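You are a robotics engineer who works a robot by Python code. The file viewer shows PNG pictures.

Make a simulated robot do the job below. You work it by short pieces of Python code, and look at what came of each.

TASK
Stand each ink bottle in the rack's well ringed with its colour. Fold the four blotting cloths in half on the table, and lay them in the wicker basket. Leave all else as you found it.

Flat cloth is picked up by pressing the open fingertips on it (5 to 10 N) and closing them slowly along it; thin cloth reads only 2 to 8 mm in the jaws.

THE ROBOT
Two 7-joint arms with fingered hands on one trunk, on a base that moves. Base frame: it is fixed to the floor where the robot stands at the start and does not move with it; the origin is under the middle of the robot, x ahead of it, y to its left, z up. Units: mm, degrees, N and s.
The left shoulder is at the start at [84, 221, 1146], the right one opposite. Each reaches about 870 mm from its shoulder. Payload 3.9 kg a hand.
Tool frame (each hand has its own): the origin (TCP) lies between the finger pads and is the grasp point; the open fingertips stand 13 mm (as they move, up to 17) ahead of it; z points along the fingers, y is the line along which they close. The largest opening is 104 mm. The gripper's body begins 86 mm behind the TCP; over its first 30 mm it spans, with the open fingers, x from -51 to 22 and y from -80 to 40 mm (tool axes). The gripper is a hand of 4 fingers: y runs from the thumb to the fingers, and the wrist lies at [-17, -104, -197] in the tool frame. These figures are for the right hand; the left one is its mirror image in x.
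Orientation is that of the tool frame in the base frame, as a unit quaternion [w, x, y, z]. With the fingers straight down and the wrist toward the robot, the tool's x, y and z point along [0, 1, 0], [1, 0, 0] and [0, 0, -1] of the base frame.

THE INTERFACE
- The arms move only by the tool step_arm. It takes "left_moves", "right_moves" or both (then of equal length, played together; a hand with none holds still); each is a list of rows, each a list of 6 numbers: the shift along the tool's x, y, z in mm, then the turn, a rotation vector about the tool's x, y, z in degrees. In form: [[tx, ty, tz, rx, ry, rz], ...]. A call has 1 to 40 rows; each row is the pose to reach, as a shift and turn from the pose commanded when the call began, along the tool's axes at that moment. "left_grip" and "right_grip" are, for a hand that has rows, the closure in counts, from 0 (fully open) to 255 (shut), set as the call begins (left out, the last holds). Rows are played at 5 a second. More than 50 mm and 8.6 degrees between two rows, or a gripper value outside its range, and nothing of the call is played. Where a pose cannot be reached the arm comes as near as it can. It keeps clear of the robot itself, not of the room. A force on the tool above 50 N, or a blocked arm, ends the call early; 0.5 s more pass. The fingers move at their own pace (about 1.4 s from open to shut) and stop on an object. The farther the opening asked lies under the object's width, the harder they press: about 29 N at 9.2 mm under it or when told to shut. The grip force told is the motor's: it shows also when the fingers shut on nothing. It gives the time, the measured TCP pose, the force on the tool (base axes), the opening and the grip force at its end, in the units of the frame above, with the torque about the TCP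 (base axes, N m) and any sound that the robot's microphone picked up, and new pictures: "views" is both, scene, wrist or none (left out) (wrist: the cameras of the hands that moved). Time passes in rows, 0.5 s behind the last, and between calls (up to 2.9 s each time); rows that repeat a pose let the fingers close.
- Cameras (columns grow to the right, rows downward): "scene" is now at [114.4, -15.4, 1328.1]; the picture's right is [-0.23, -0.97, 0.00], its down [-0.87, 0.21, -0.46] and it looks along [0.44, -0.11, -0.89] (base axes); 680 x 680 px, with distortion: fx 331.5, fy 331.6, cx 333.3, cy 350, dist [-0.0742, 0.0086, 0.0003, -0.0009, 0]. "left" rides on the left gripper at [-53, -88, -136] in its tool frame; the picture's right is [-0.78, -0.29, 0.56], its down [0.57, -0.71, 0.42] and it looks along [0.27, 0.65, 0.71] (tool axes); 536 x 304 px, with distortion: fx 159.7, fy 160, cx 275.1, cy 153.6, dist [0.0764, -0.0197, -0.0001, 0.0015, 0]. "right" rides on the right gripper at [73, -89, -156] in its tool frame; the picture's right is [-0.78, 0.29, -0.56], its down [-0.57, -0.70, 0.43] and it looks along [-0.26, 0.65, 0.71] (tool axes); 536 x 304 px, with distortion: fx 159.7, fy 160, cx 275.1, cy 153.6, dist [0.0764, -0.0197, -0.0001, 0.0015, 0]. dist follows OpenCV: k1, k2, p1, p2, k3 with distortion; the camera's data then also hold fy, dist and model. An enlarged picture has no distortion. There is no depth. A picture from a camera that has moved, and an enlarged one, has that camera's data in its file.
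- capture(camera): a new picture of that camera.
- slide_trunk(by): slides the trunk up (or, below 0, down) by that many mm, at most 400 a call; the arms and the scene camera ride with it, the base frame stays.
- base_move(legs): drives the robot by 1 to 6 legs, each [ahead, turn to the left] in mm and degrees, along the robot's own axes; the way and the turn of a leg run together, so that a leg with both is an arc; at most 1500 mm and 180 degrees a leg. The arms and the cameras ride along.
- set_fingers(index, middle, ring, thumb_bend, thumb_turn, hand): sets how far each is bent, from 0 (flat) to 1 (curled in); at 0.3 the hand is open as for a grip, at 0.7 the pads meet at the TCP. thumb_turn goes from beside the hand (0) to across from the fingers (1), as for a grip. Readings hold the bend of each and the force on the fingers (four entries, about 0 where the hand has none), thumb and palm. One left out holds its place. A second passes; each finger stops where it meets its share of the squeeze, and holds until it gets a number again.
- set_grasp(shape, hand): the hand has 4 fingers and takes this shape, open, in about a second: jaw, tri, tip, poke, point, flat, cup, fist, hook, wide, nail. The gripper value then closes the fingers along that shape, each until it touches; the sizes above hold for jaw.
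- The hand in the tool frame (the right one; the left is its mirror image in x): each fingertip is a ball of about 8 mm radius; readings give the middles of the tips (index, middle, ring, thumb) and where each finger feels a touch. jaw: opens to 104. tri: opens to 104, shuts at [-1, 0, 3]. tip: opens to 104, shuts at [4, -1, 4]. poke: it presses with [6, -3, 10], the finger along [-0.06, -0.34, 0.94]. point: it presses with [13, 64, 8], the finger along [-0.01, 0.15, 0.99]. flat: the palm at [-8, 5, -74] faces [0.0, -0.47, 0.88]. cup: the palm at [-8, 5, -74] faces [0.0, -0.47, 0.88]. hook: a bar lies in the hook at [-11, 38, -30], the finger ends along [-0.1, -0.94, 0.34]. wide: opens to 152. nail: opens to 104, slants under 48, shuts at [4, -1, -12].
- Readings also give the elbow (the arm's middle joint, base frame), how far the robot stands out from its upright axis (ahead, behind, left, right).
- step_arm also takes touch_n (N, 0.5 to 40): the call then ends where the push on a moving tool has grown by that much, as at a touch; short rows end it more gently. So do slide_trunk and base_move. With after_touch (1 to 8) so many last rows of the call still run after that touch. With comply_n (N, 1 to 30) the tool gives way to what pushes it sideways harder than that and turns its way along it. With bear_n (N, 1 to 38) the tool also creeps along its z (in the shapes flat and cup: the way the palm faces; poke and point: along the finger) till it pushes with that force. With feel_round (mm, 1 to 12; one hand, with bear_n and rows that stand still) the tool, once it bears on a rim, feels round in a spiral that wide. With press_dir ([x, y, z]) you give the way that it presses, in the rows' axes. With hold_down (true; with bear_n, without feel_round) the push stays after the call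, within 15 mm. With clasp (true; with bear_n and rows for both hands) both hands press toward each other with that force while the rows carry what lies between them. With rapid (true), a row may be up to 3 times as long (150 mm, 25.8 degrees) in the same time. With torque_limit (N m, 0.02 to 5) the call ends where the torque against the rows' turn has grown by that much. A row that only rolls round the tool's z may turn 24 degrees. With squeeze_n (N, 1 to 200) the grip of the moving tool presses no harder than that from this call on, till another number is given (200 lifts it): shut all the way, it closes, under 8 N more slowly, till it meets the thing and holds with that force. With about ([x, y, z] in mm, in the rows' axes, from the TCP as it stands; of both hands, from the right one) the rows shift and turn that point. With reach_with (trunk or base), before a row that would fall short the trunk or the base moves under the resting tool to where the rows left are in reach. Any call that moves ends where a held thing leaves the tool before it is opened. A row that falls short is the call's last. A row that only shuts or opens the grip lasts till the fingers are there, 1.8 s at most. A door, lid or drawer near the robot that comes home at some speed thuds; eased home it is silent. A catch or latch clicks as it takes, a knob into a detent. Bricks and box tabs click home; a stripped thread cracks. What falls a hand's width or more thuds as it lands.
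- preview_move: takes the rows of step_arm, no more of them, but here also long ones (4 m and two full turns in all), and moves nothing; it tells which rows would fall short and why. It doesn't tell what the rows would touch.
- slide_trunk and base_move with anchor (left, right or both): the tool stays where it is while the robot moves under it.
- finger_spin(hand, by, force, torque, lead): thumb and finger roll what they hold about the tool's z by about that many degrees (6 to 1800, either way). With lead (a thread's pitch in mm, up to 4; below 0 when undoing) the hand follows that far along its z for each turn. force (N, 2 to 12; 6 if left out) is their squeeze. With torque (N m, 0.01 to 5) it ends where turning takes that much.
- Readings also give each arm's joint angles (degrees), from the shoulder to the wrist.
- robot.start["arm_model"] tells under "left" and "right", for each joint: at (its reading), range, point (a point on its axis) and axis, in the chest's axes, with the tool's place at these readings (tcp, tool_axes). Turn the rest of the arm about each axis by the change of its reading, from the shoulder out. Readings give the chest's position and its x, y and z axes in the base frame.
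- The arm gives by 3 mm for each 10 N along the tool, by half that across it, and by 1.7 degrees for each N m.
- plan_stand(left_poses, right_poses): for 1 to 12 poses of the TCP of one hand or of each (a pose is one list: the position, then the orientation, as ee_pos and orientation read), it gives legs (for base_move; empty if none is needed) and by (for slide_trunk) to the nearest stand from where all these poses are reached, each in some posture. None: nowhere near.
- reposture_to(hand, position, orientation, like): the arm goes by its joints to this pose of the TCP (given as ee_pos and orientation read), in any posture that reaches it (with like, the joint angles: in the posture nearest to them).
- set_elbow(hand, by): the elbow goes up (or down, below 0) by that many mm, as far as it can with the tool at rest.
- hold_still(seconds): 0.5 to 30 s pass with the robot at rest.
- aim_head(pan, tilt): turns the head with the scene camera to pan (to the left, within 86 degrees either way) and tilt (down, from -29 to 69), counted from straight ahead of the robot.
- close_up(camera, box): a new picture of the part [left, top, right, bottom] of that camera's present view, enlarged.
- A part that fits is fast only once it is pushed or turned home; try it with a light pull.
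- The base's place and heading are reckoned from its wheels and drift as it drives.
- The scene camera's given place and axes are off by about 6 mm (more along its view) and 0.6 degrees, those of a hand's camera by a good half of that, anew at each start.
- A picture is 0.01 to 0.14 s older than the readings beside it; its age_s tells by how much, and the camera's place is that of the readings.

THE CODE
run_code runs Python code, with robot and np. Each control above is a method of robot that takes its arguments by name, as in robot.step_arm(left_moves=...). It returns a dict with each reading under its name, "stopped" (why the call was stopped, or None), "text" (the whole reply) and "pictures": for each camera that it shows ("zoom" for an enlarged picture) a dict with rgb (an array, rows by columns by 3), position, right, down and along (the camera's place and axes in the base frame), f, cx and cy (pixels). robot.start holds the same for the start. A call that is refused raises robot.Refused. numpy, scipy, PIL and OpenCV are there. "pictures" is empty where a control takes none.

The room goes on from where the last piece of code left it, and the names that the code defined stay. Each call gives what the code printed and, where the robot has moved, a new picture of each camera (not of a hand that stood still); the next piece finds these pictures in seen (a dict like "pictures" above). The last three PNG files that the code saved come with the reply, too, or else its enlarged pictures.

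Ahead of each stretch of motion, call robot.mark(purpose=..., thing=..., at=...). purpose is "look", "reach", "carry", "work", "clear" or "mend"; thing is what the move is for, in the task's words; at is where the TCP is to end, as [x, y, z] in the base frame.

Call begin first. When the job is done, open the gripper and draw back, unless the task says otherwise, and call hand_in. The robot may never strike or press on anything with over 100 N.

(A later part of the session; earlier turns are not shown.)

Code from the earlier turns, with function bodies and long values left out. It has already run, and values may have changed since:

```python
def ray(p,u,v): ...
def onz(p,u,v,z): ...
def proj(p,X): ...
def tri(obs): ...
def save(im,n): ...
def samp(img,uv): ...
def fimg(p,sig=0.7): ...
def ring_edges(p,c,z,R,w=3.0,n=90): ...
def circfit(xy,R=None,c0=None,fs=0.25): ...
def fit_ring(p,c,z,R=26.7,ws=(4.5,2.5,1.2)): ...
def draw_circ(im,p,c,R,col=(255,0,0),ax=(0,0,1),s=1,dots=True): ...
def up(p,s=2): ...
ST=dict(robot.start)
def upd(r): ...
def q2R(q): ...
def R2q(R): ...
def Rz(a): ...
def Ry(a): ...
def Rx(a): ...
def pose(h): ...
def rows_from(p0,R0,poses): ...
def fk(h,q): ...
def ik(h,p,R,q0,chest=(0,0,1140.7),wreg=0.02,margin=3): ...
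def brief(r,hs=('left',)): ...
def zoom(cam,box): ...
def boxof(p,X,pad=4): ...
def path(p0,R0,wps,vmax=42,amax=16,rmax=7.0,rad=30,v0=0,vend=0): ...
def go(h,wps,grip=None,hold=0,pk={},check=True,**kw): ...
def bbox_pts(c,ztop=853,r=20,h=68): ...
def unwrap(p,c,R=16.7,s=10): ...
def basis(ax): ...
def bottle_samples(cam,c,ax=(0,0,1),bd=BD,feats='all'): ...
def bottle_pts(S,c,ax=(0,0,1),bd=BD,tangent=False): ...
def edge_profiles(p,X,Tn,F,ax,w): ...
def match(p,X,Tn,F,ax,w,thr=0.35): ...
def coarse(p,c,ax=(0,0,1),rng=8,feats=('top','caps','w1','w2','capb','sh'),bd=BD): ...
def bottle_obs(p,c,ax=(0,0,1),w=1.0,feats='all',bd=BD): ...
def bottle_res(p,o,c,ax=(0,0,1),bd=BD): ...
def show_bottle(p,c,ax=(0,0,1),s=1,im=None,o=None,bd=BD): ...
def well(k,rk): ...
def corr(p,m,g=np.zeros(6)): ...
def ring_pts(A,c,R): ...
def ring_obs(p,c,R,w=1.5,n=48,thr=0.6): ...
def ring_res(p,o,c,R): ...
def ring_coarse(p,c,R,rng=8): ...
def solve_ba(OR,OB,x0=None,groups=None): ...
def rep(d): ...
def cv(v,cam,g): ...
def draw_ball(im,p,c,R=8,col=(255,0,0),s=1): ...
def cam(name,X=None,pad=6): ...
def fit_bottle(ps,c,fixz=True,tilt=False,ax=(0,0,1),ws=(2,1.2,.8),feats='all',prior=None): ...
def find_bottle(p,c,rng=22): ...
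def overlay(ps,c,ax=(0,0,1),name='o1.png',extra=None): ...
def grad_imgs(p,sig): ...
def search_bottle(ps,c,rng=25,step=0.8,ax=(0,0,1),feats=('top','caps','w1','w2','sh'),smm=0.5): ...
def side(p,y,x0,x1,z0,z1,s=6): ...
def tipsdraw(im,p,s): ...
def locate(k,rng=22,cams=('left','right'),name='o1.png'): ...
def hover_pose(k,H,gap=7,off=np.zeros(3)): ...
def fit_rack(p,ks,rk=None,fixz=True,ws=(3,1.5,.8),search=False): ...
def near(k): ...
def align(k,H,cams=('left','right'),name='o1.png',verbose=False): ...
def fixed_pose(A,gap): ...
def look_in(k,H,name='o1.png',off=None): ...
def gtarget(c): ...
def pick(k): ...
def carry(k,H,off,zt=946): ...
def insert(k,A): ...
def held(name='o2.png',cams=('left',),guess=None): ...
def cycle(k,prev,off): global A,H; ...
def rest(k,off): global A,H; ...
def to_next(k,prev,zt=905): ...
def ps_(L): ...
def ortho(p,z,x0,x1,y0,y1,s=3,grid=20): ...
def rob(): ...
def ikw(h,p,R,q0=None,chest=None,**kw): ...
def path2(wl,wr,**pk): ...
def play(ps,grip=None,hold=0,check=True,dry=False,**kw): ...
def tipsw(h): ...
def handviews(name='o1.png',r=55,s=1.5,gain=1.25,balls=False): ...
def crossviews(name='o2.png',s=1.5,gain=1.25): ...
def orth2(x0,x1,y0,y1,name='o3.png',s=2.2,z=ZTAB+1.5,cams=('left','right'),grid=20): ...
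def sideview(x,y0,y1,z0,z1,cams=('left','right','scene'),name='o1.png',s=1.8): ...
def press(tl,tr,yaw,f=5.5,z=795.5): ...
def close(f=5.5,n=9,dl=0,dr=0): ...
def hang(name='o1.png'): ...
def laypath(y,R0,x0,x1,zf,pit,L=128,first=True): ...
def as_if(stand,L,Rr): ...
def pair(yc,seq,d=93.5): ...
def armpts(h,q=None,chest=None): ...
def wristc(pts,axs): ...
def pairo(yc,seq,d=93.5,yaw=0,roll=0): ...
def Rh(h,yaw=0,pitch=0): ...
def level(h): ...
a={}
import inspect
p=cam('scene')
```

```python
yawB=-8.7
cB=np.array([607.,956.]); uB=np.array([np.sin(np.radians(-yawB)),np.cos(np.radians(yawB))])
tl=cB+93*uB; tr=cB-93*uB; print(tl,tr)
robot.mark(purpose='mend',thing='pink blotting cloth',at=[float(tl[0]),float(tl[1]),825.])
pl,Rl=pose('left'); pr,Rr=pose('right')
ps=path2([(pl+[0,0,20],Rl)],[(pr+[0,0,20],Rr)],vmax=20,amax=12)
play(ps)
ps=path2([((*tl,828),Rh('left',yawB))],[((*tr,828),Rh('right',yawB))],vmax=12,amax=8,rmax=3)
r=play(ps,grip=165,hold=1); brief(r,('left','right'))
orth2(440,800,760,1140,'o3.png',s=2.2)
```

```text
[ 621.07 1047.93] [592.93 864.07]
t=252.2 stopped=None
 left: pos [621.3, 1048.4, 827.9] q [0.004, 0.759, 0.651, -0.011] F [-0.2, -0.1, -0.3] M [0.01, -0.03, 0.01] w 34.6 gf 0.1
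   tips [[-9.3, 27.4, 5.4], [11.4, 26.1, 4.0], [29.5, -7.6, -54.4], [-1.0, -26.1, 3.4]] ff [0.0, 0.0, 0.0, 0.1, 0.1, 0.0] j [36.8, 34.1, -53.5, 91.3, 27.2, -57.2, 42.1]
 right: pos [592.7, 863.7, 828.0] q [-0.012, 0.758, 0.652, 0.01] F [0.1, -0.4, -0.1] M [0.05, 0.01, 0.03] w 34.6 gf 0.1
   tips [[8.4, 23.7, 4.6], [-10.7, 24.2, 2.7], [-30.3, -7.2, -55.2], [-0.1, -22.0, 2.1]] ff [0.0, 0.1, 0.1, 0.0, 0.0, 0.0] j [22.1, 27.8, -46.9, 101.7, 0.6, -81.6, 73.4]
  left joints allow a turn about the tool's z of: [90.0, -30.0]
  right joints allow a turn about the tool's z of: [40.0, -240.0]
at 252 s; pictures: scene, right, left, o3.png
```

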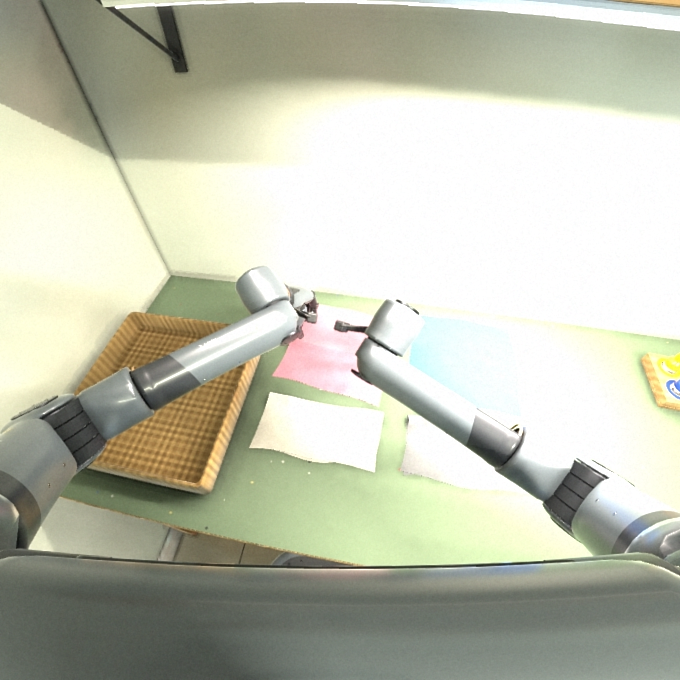

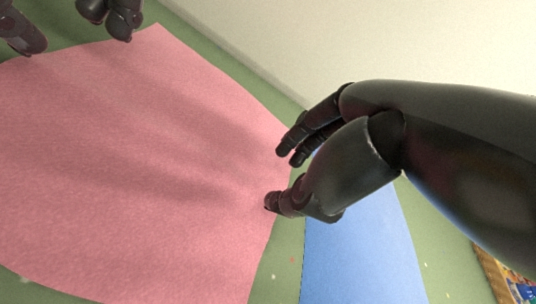

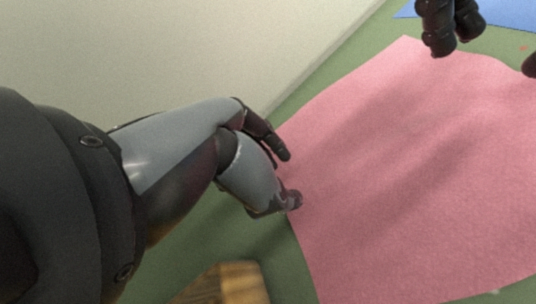

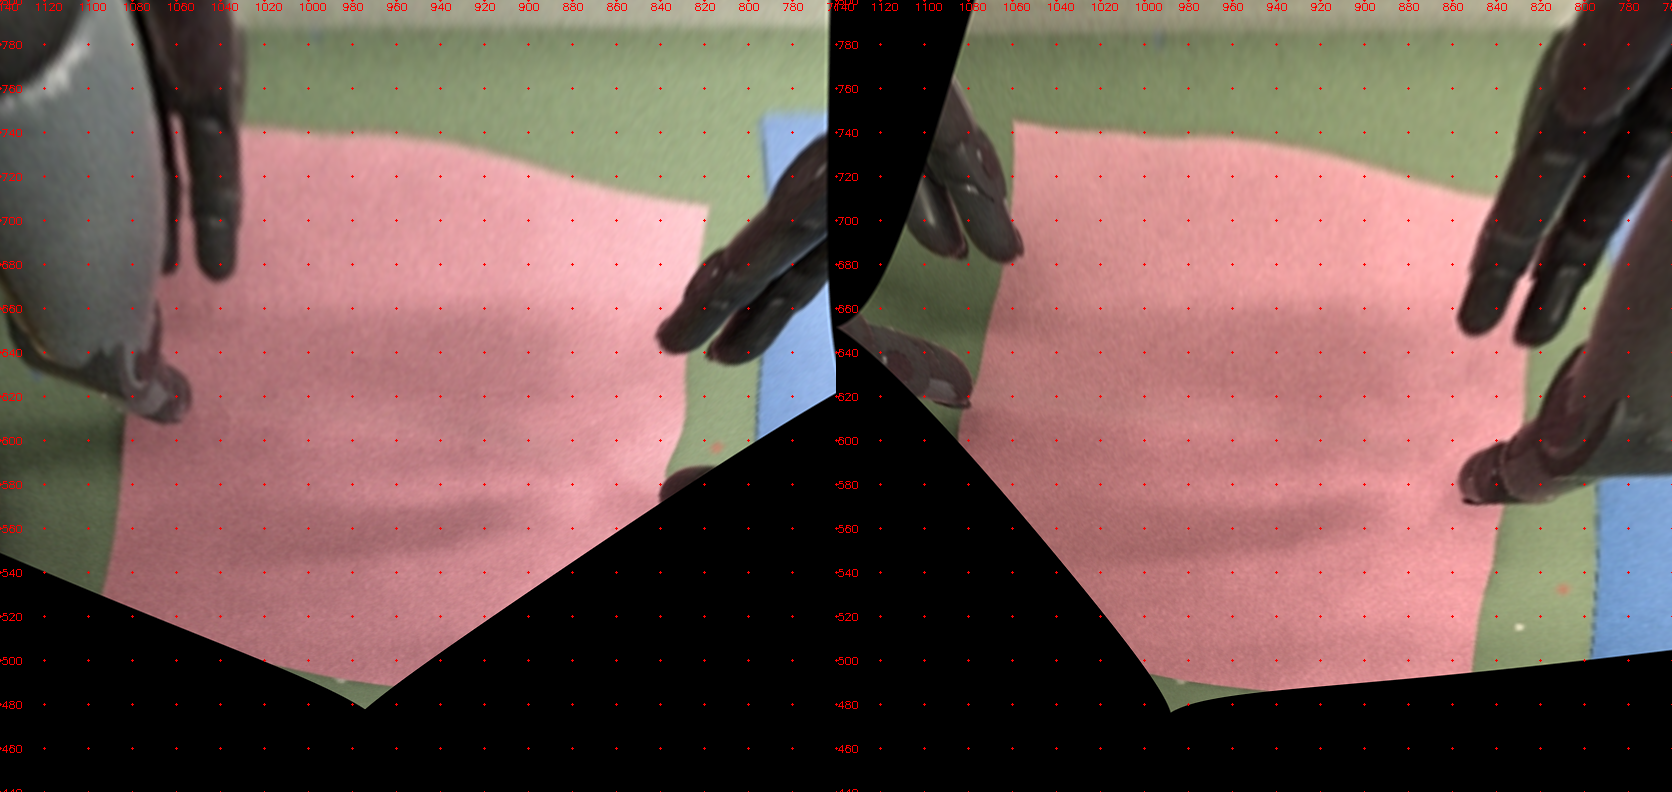

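```python
orth2(300,800,760,1160,'o3.png',s=2.2,cams=('scene',))
crossviews('o2.png')
```

```text
at 252 s; pictures: o3.png, o2.png
```

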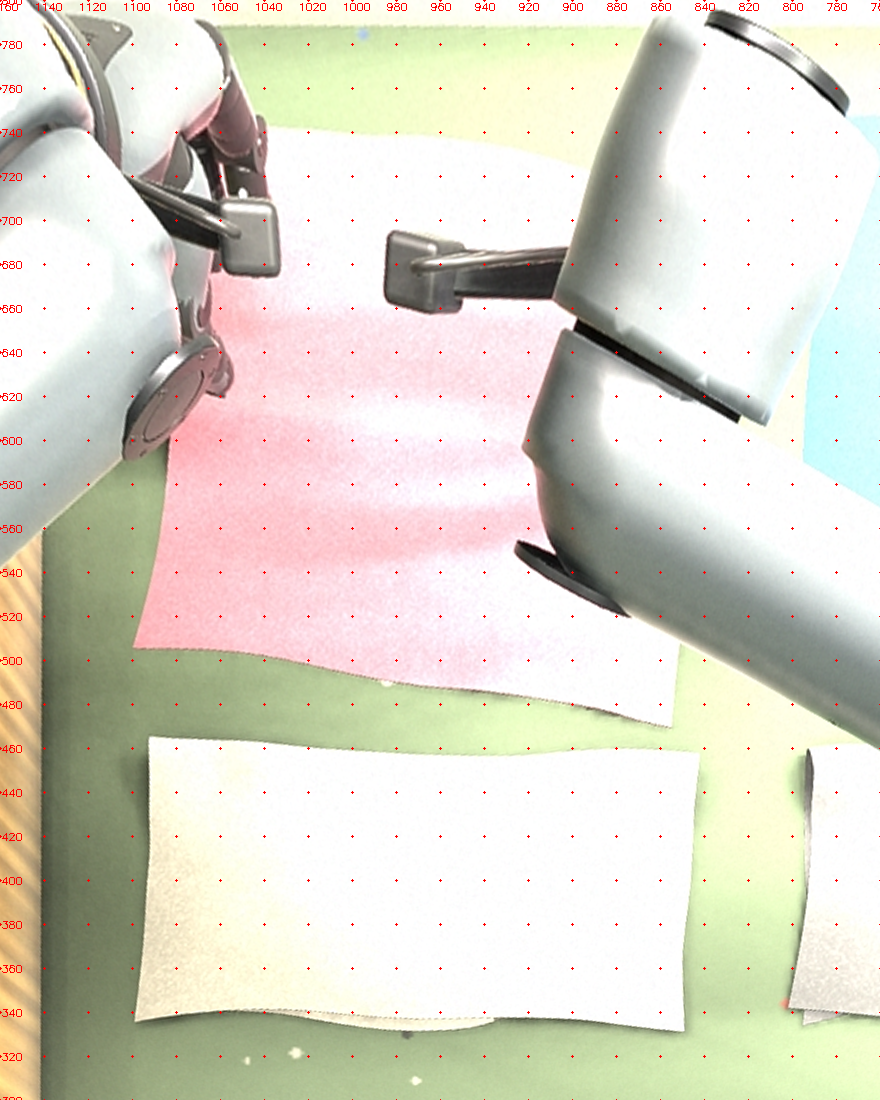

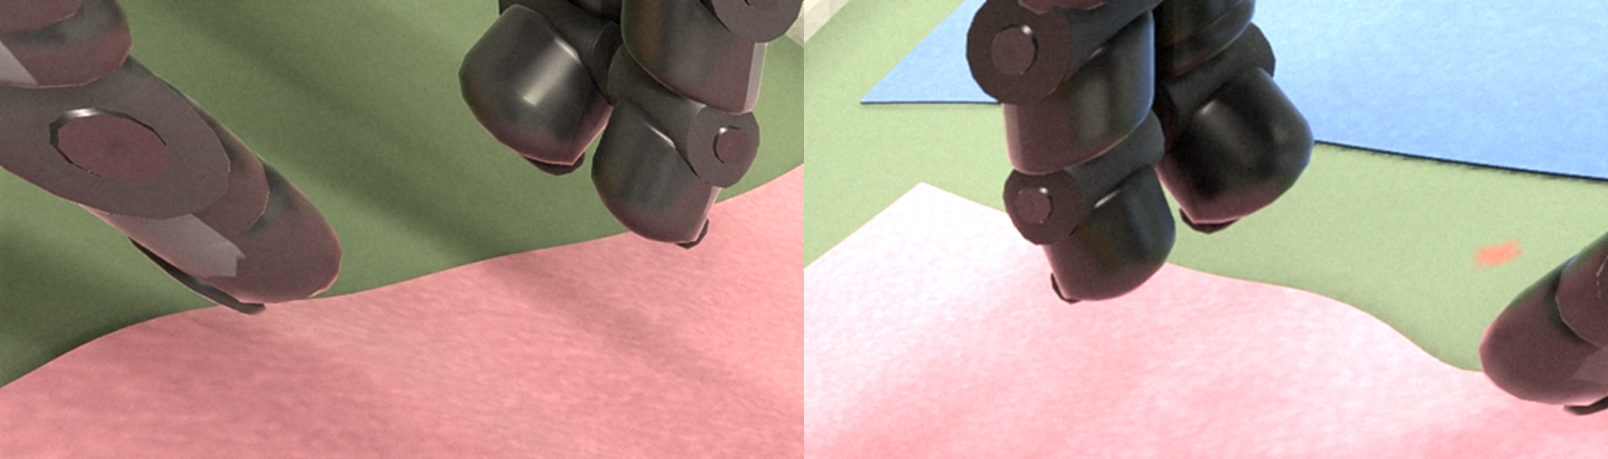

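```python
tl=np.array([622.5,1049.]); tr=np.array([593.5,866.])
robot.mark(purpose='reach',thing='pink blotting cloth',at=[622.5,1049.,792.])
r=press(tl,tr,yawB,f=5.0)
print(level('left'),level('right'))
crossviews('o2.png')
```

```text
t=254.6 stopped=None
 left: pos [622.6, 1048.7, 791.5] q [0.008, 0.759, 0.651, -0.007] F [-0.4, 0.4, 4.7] M [0.03, 0.01, 0.01] w 35.2 gf 0.0
   tips [[-9.2, 26.2, 4.0], [11.4, 26.1, 4.0], [29.5, -7.6, -54.4], [-1.0, -26.1, 3.4]] ff [0.0, 0.0, 0.0, 0.0, 0.3, 0.1] j [35.2, 31.5, -55.0, 85.6, 23.9, -52.0, 42.2]
 right: pos [593.2, 866.9, 792.3] q [-0.012, 0.758, 0.652, 0.008] F [1.3, -0.5, 5.5] M [-0.06, -0.1, 0.05] w 37.1 gf 0.0
   tips [[8.6, 26.6, 3.8], [-10.4, 25.8, 4.0], [-30.0, -7.1, -54.0], [0.1, -26.8, 3.0]] ff [0.0, 0.1, 0.1, 0.0, 0.0, 0.0] j [22.0, 26.8, -49.4, 96.0, -1.0, -76.9, 75.7]
  left_mean force: [-0.15, 0.26, 1.66]
  right_mean force: [0.48, -0.34, 2.29]
  left joints allow a turn about the tool's z of: [80.0, -30.0]
  right joints allow a turn about the tool's z of: [40.0, -180.0]
-1.1 15.3
at 255 s; pictures: scene, right, left, o2.png
```

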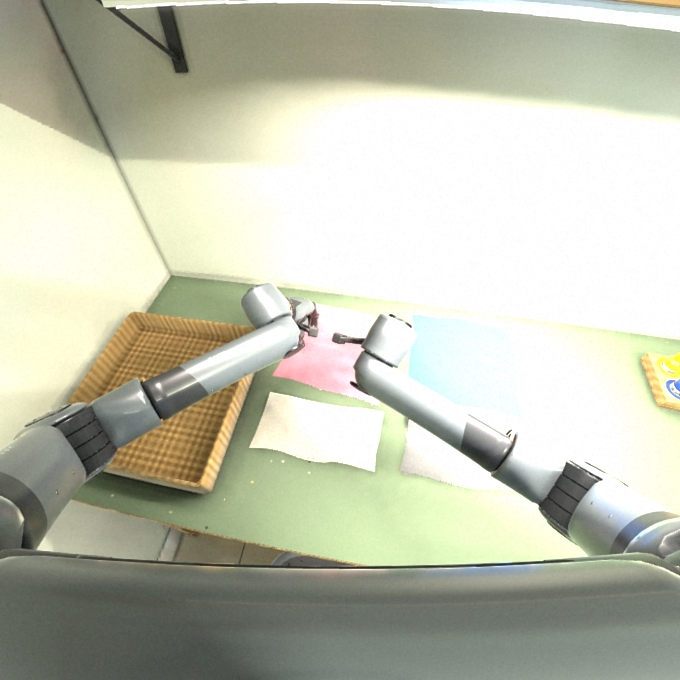

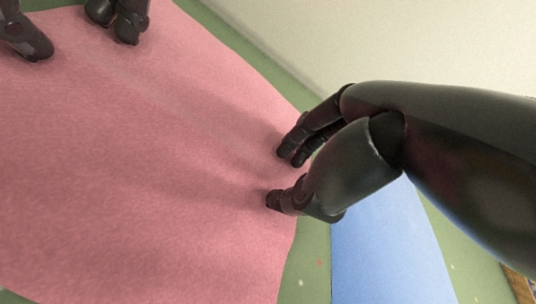

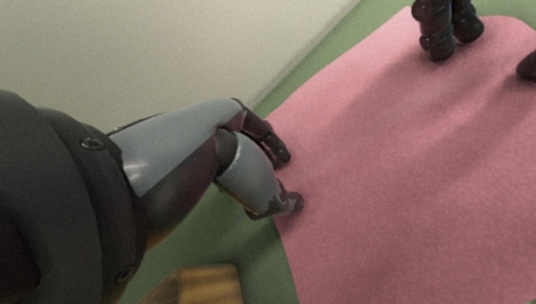

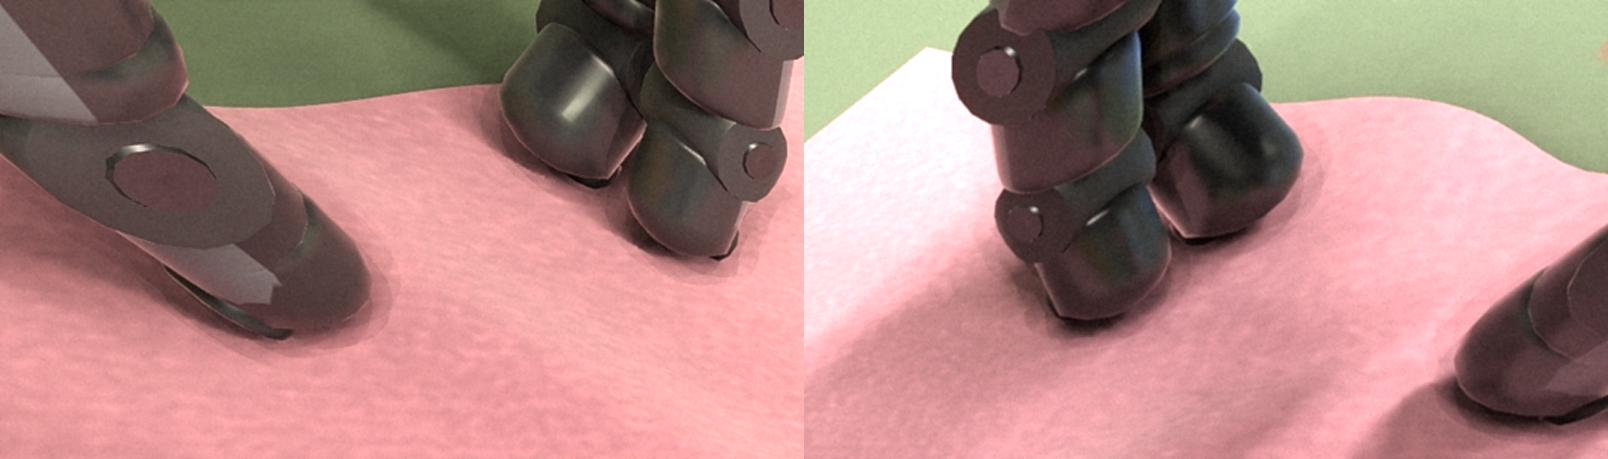

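```python
def close2(f=5.0,n=12,dl=0,dr=0,sq=6.5,g=255):
    a={}
    for h,d in (('left',dl),('right',dr)):
        p0,R0=pose(h); a[h+'_moves']=rows_from(p0,R0,[(p0,Ry(d)@R0)]*n)
    return brief(upd(robot.step_arm(**a,bear_n=f,left_grip=g,right_grip=g,squeeze_n=sq)),('left','right'))
robot.mark(purpose='work',thing='pink blotting cloth',at=[622.5,1049.,792.])
r=close2(5.0,10,0,-0.6,6.5)
print(level('left'),level('right'))
crossviews('o2.png'); handviews('o1.png')
```

```text
t=257.1 stopped=None
 left: pos [621.4, 1047.5, 792.0] q [0.007, 0.759, 0.651, -0.008] F [-2.2, -0.4, 3.7] M [0.01, -0.01, 0.03] w 0.0 gf 6.6
   tips [[-6.1, 0.2, 3.8], [10.7, 1.4, 4.1], [29.6, -7.7, -56.8], [0.5, -8.5, 4.7]] ff [0.0, 0.0, 0.1, 0.0, 0.0, 0.0] j [35.2, 31.6, -54.9, 85.9, 24.1, -52.3, 42.1]
 right: pos [592.5, 867.3, 792.1] q [-0.009, 0.758, 0.652, 0.01] F [-1.0, 0.5, 3.6] M [0.06, 0.08, 0.03] w 0.0 gf 6.1
   tips [[7.8, -1.0, 3.4], [-11.1, -0.6, 2.5], [-29.5, -7.2, -58.9], [0.1, -14.9, 2.8]] ff [0.0, 0.1, 0.0, 0.0, 0.0, 0.1] j [21.7, 26.8, -49.6, 96.2, -1.5, -76.8, 75.9]
  left_mean force: [-1.67, -0.18, 5.09]
  right_mean force: [-1.02, 0.21, 4.79]
  left joints allow a turn about the tool's z of: [90.0, -30.0]
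  right joints allow a turn about the tool's z of: [40.0, -230.0]
9.8 -18.9
at 258 s; pictures: scene, right, left, o2.png, o1.png
```

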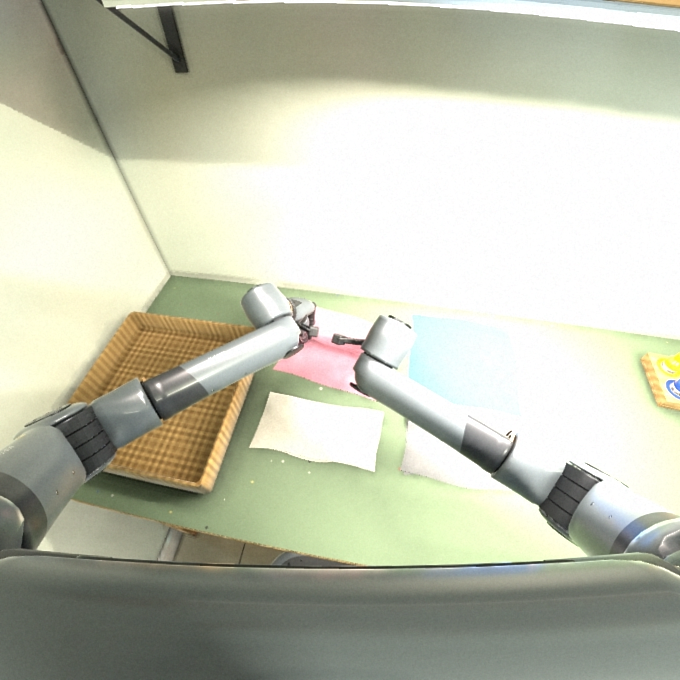

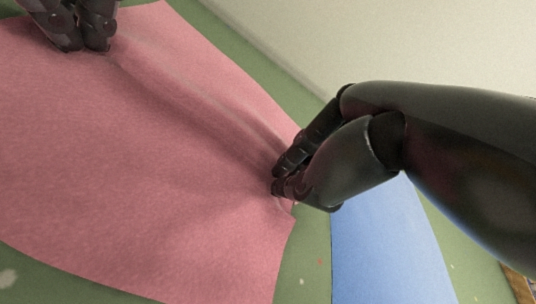

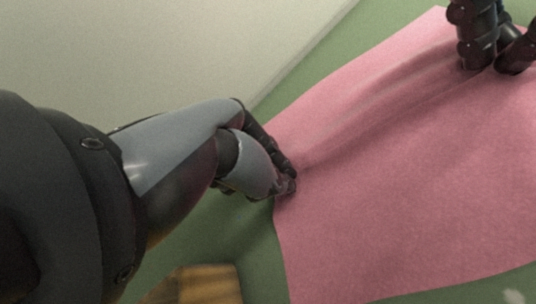

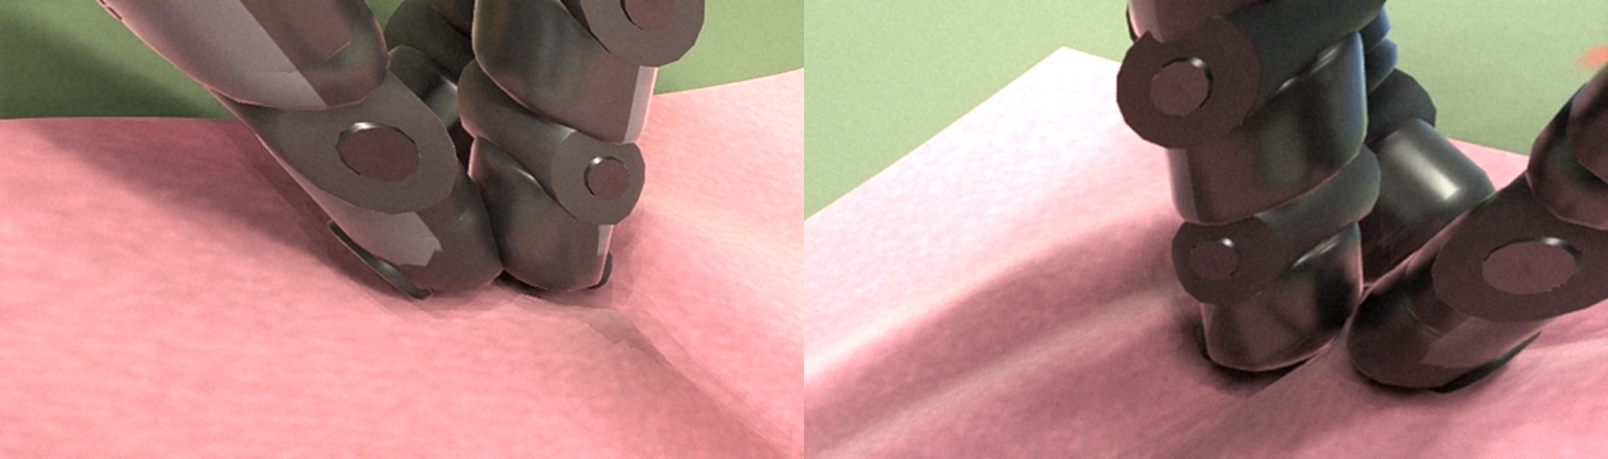

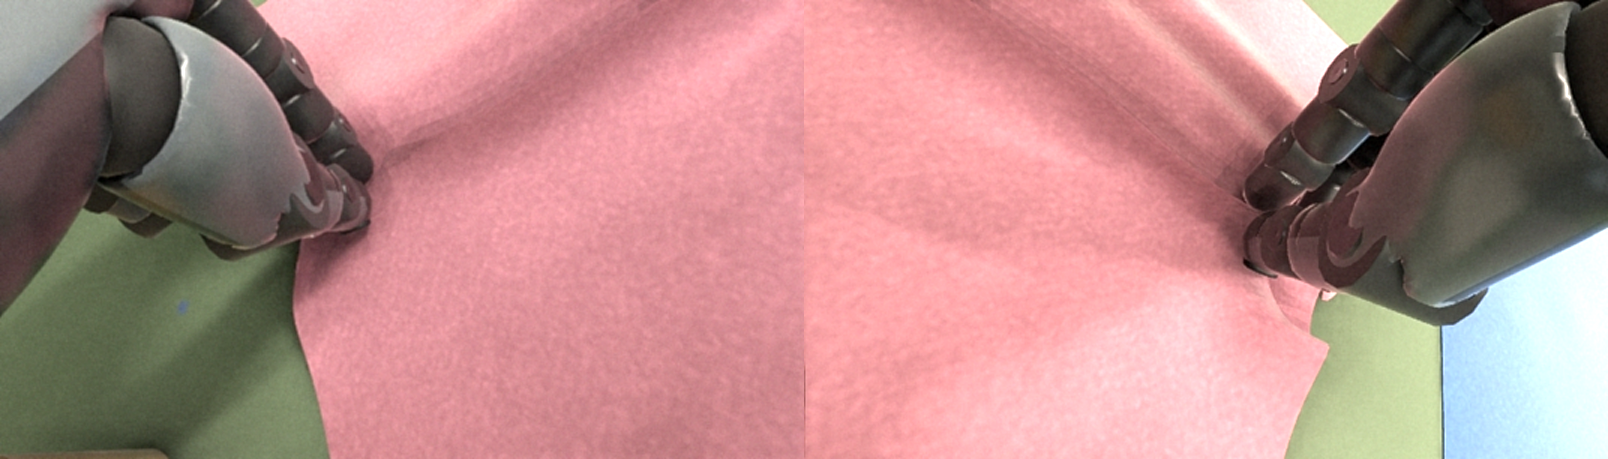

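```python
orth2(440,800,760,1140,'o3.png',s=2.2)
orth2(400,800,760,1160,'o1.png',s=2.2,cams=('scene',))
print(ST['text'])
```

```text
clock: 257.1
left_ee_pos: [621.4, 1047.5, 792.0]
left_orientation: [0.007, 0.759, 0.651, -0.008]
left_ft_force: [-2.2, -0.4, 3.7]
left_mean force: [-1.67, -0.18, 5.09]
left_moment: [0.01, -0.01, 0.03]
left_grip_width: 0.0
left_gripper_force: 6.6
left_shape: tri
left_bend: [0.71, 0.71, 0.98, 0.7, 1.0]
left_finger forces: [0.0, 0.0, 0.1, 0.0, 0.0, 0.0]
left_fingertips: [[-6.1, 0.2, 3.8], [10.7, 1.4, 4.1], [29.6, -7.7, -56.8], [0.5, -8.5, 4.7]]
left_joint angles: [35.2, 31.6, -54.9, 85.9, 24.1, -52.3, 42.1]
left_elbow: [216.1, 1249.0, 1025.9]
right_ee_pos: [592.5, 867.3, 792.1]
right_orientation: [-0.009, 0.758, 0.652, 0.01]
right_ft_force: [-1.0, 0.5, 3.6]
right_mean force: [-1.02, 0.21, 4.79]
right_moment: [0.06, 0.08, 0.03]
right_grip_width: 0.0
right_gripper_force: 6.1
right_shape: tri
right_bend: [0.71, 0.72, 0.99, 0.65, 1.0]
right_finger forces: [0.0, 0.1, 0.0, 0.0, 0.0, 0.1]
right_fingertips: [[7.8, -1.0, 3.4], [-11.1, -0.6, 2.5], [-29.5, -7.2, -58.9], [0.1, -14.9, 2.8]]
right_joint angles: [21.7, 26.8, -49.6, 96.2, -1.5, -76.8, 75.9]
right_elbow: [269.1, 590.0, 982.2]
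left joints allow a turn about the tool's z of: [90.0, -30.0]
right joints allow a turn about the tool's z of: [40.0, -230.0]
trunk travel left (down, up): [-676.0, 264.0]
robot x, y, heading: [15.2, 877.3, 9.7]
stands out: [680.0, 240.0, 410.0, 400.0]
chest position: [13.8, 875.6, 1222.3]
chest axes: [[0.9858, 0.1682, 0.0011], [-0.1682, 0.9858, -0.0001], [-0.0011, 0.0, 1.0]]
head pan, tilt: [-0.1, 54.0]
at 258 s; pictures: o3.png, o1.png
```

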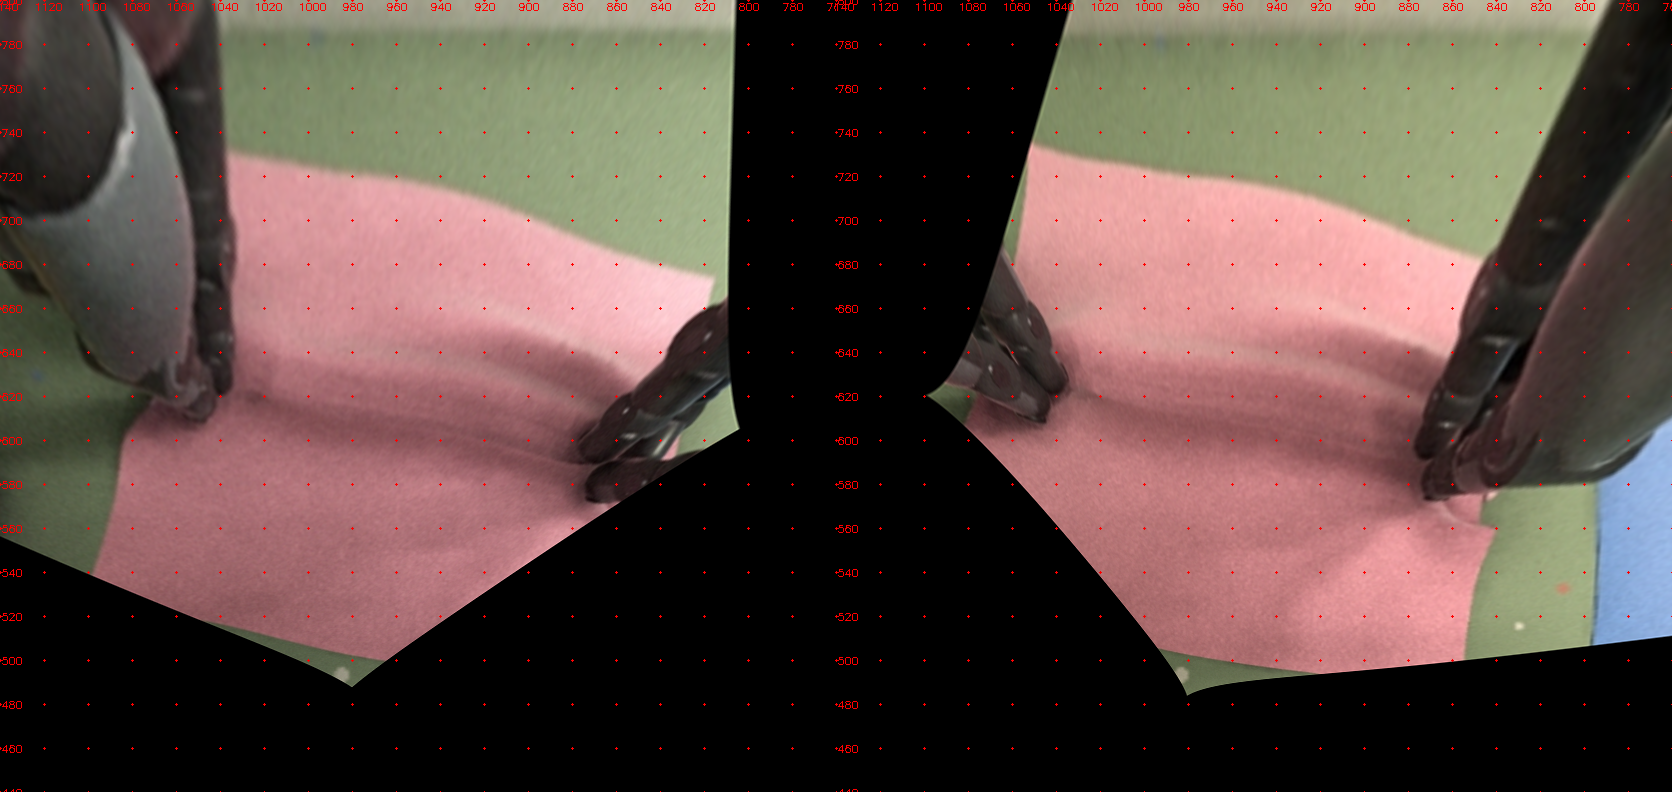

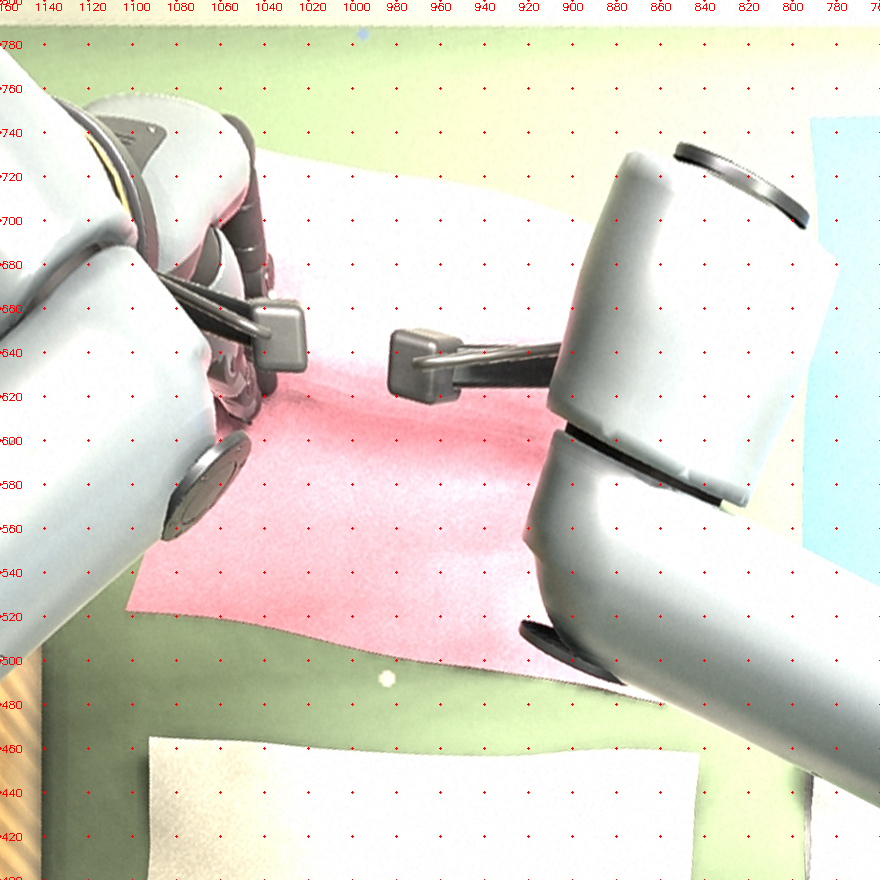

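```python
r=close2(4.0,3,0,0,20)
pl,Rl=pose('left'); pr,Rr=pose('right')
robot.mark(purpose='work',thing='pink blotting cloth',at=[622.,1048.,830.])
ps=path2([((622,1047.5,830),Rh('left',yawB))],[((593.5,867.5,830),Rh('right',yawB))],vmax=10,amax=5)
r=play(ps); brief(r,('left','right'))
crossviews('o2.png'); handviews('o1.png')
```

```text
t=258.7 stopped=None
 left: pos [622.1, 1047.5, 791.6] q [0.008, 0.759, 0.651, -0.008] F [-2.1, -1.1, 5.0] M [-0.01, 0.02, 0.03] w 0.0 gf 19.7
   tips [[-6.4, 0.8, 3.2], [11.8, -0.6, 4.3], [29.2, -4.5, -64.1], [1.0, -7.1, 2.1]] ff [0.0, 0.0, 0.0, 0.0, 0.1, 0.0] j [35.2, 31.5, -54.9, 85.7, 24.1, -52.1, 42.1]
 right: pos [592.8, 867.3, 791.9] q [-0.009, 0.758, 0.652, 0.01] F [0.1, 0.8, 3.1] M [0.07, 0.07, 0.04] w 0.0 gf 20.2
   tips [[6.5, 0.3, 3.7], [-10.7, -1.1, 1.6], [-30.3, -5.0, -64.0], [-1.1, -12.3, 1.6]] ff [0.1, 0.1, 0.0, 0.1, 0.0, 0.0] j [21.7, 26.8, -49.6, 96.1, -1.6, -76.7, 76.0]
  left_mean force: [-1.62, -0.64, 3.77]
  right_mean force: [-0.47, 0.74, 3.3]
  left joints allow a turn about the tool's z of: [90.0, -30.0]
  right joints allow a turn about the tool's z of: [40.0, -230.0]
t=260.5 stopped=None
 left: pos [622.7, 1048.6, 827.4] q [0.005, 0.759, 0.651, -0.012] F [-0.3, -0.4, -0.1] M [0.04, -0.04, 0.04] w 0.0 gf 19.8
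   tips [[-6.4, 0.8, 3.2], [11.8, -0.6, 4.3], [30.4, -4.5, -63.4], [1.0, -7.1, 2.1]] ff [0.0, 0.0, 0.1, 0.1, 0.0, 0.0] j [36.6, 33.6, -52.9, 90.9, 27.0, -57.3, 41.5]
 right: pos [594.0, 866.2, 827.6] q [-0.009, 0.758, 0.652, 0.009] F [0.2, -0.3, -0.2] M [0.05, 0.01, 0.01] w 0.0 gf 20.3
   tips [[6.5, 0.3, 3.7], [-11.5, -2.3, 1.6], [-30.3, -5.0, -64.0], [-1.1, -12.3, 1.6]] ff [0.0, 0.0, 0.0, 0.0, 0.1, 0.1] j [22.6, 27.4, -47.2, 101.1, 0.3, -81.9, 73.5]
  left joints allow a turn about the tool's z of: [90.0, -30.0]
  right joints allow a turn about the tool's z of: [40.0, -240.0]
at 261 s; pictures: scene, right, left, o2.png, o1.png
```

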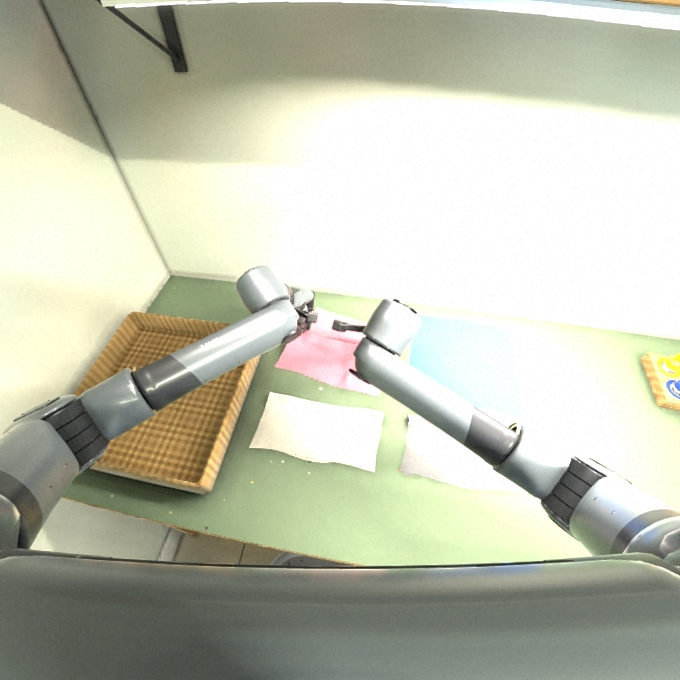

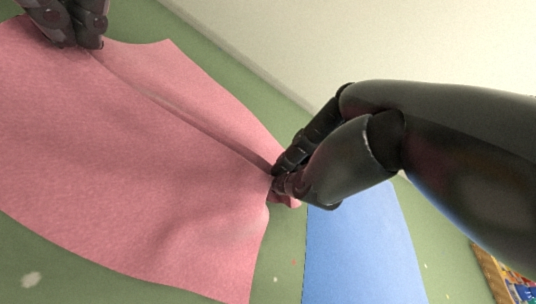

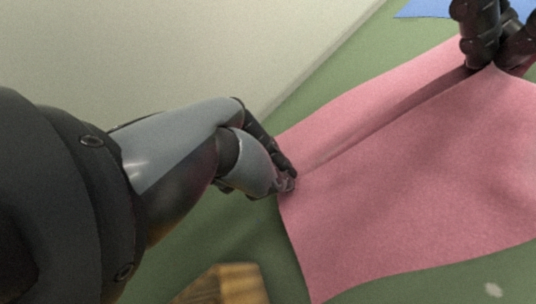

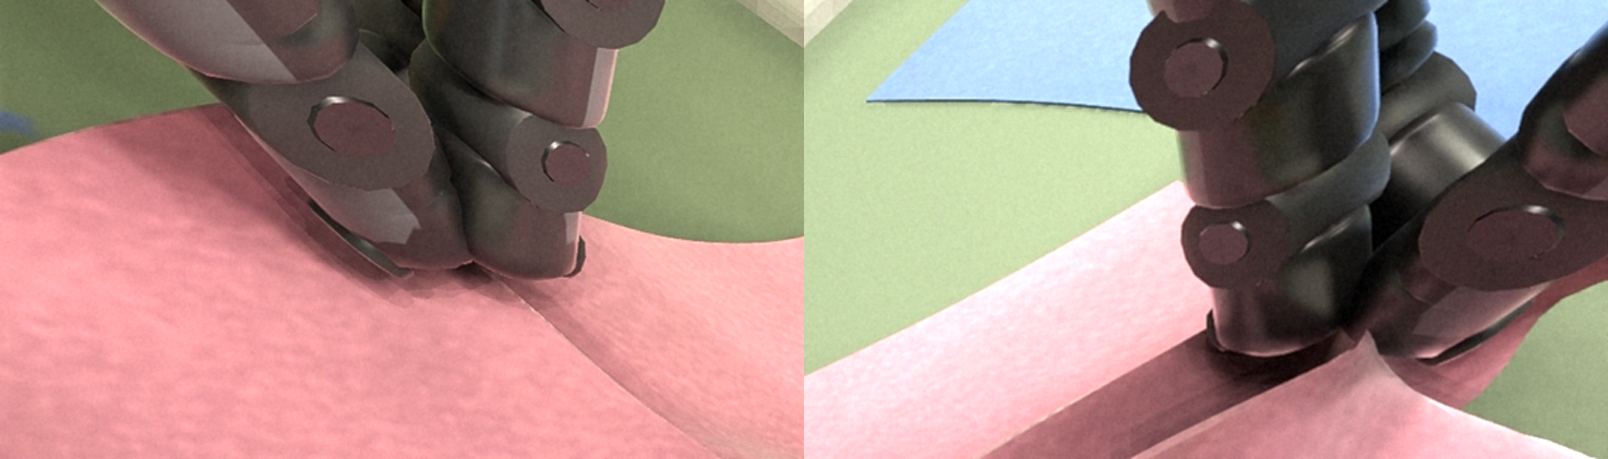

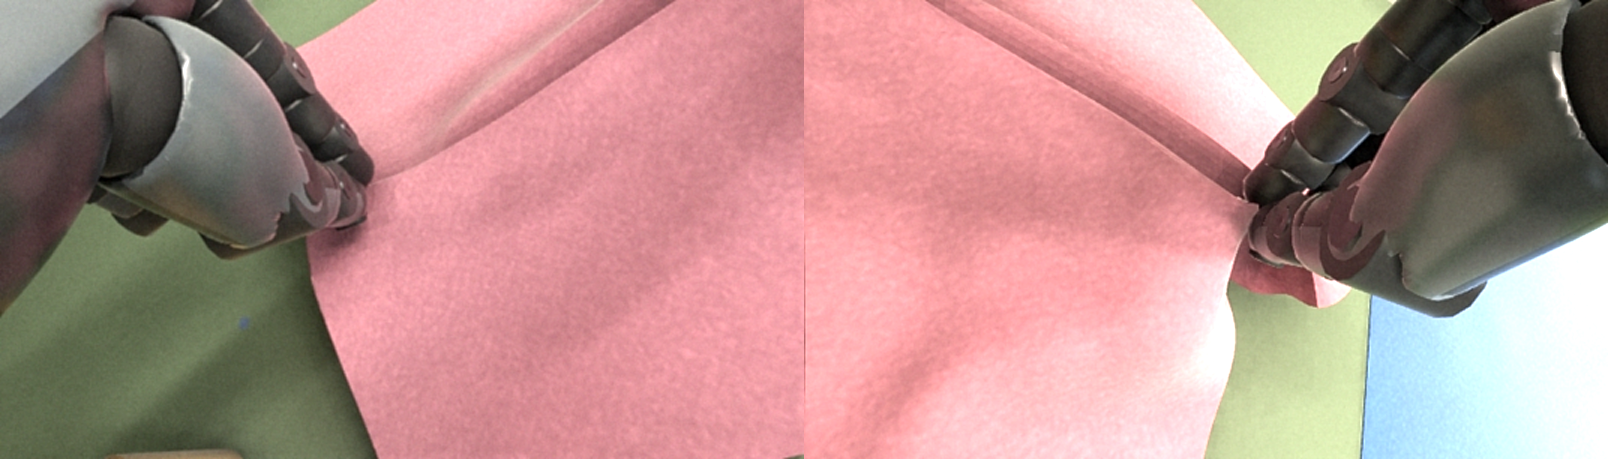

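```python
robot.mark(purpose='work',thing='pink blotting cloth',at=[655.,1053.,938.])
wl=[((622,1048,905),Rh('left',yawB*0.9),20),((655,1053.5,938),Rh('left',0))]
wr=[((596,866.5,905),Rh('right',yawB*0.9),20),((655,870.5,938),Rh('right',0))]
# same timing for both: build from centre path
def pairpath(wps,half,**pk):
    """wps: list of (centre xyz, yaw, pitch[,rad]); returns paths for both hands keeping the spacing"""
    pl,Rl=pose('left'); pr,Rr=pose('right'); c0=(pl+pr)/2; d=pl-pr; h0=np.linalg.norm(d)/2
    yaw0=np.degrees(np.arctan2(-d[0],d[1]))
    R0=Rz(yaw0)@Ry(PIT[0])
    W=[(w[0],Rz(w[1])@Ry(w[2]))+tuple(w[3:]) for w in wps]
    cs=path(c0,R0,W,**pk); n=len(cs); out={'left':[],'right':[]}
    for i,(c,R) in enumerate(cs):
        hh=h0+(half-h0)*min(1,(i+1)/max(1,n*0.5))
        for h,s in (('left',1),('right',-1)):
            out[h].append((c+R@np.array([0,s*hh,0]),R@Rh(h,0,0)))
    return out
PIT=[0.]
ps=pairpath([((609,958,905),yawB,0,20),((655,962,938),0,0)],91.5,vmax=20,amax=7,rmax=2.5)
print(len(ps['left']))
r=play(ps,hold=2); brief(r,('left','right'))
hang('o1.png'); crossviews('o2.png')
```

```text
10
t=264.5 stopped=None
 left: pos [654.6, 1052.3, 937.9] q [0.006, 0.707, 0.708, -0.007] F [-0.4, -0.3, -0.2] M [0.03, -0.06, 0.02] w 0.0 gf 20.0
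   tips [[-7.9, 2.1, 4.0], [11.0, 1.9, 3.1], [29.8, -5.6, -56.9], [1.7, -7.3, 3.2]] ff [0.0, 0.0, 0.1, 0.0, 0.1, 0.0] j [45.6, 33.1, -47.1, 94.0, 30.1, -72.5, 47.5]
 right: pos [655.6, 870.8, 937.1] q [-0.015, 0.708, 0.706, 0.009] F [0.2, -0.2, -0.1] M [0.03, 0.02, 0.03] w 0.0 gf 20.7
   tips [[6.5, 0.3, 3.7], [-11.5, -2.3, 1.6], [-30.3, -5.0, -64.0], [-1.5, -11.1, 1.5]] ff [0.0, 0.1, 0.0, 0.0, 0.1, 0.0] j [35.1, 28.6, -38.2, 100.8, 15.2, -86.3, 58.5]
  left_mean force: [-0.28, -0.02, -0.22]
  right_mean force: [0.14, -0.23, -0.09]
  left joints allow a turn about the tool's z of: [100.0, -30.0]
  right joints allow a turn about the tool's z of: [30.0, -150.0]
at 265 s; pictures: scene, right, left, o1.png, o2.png
```

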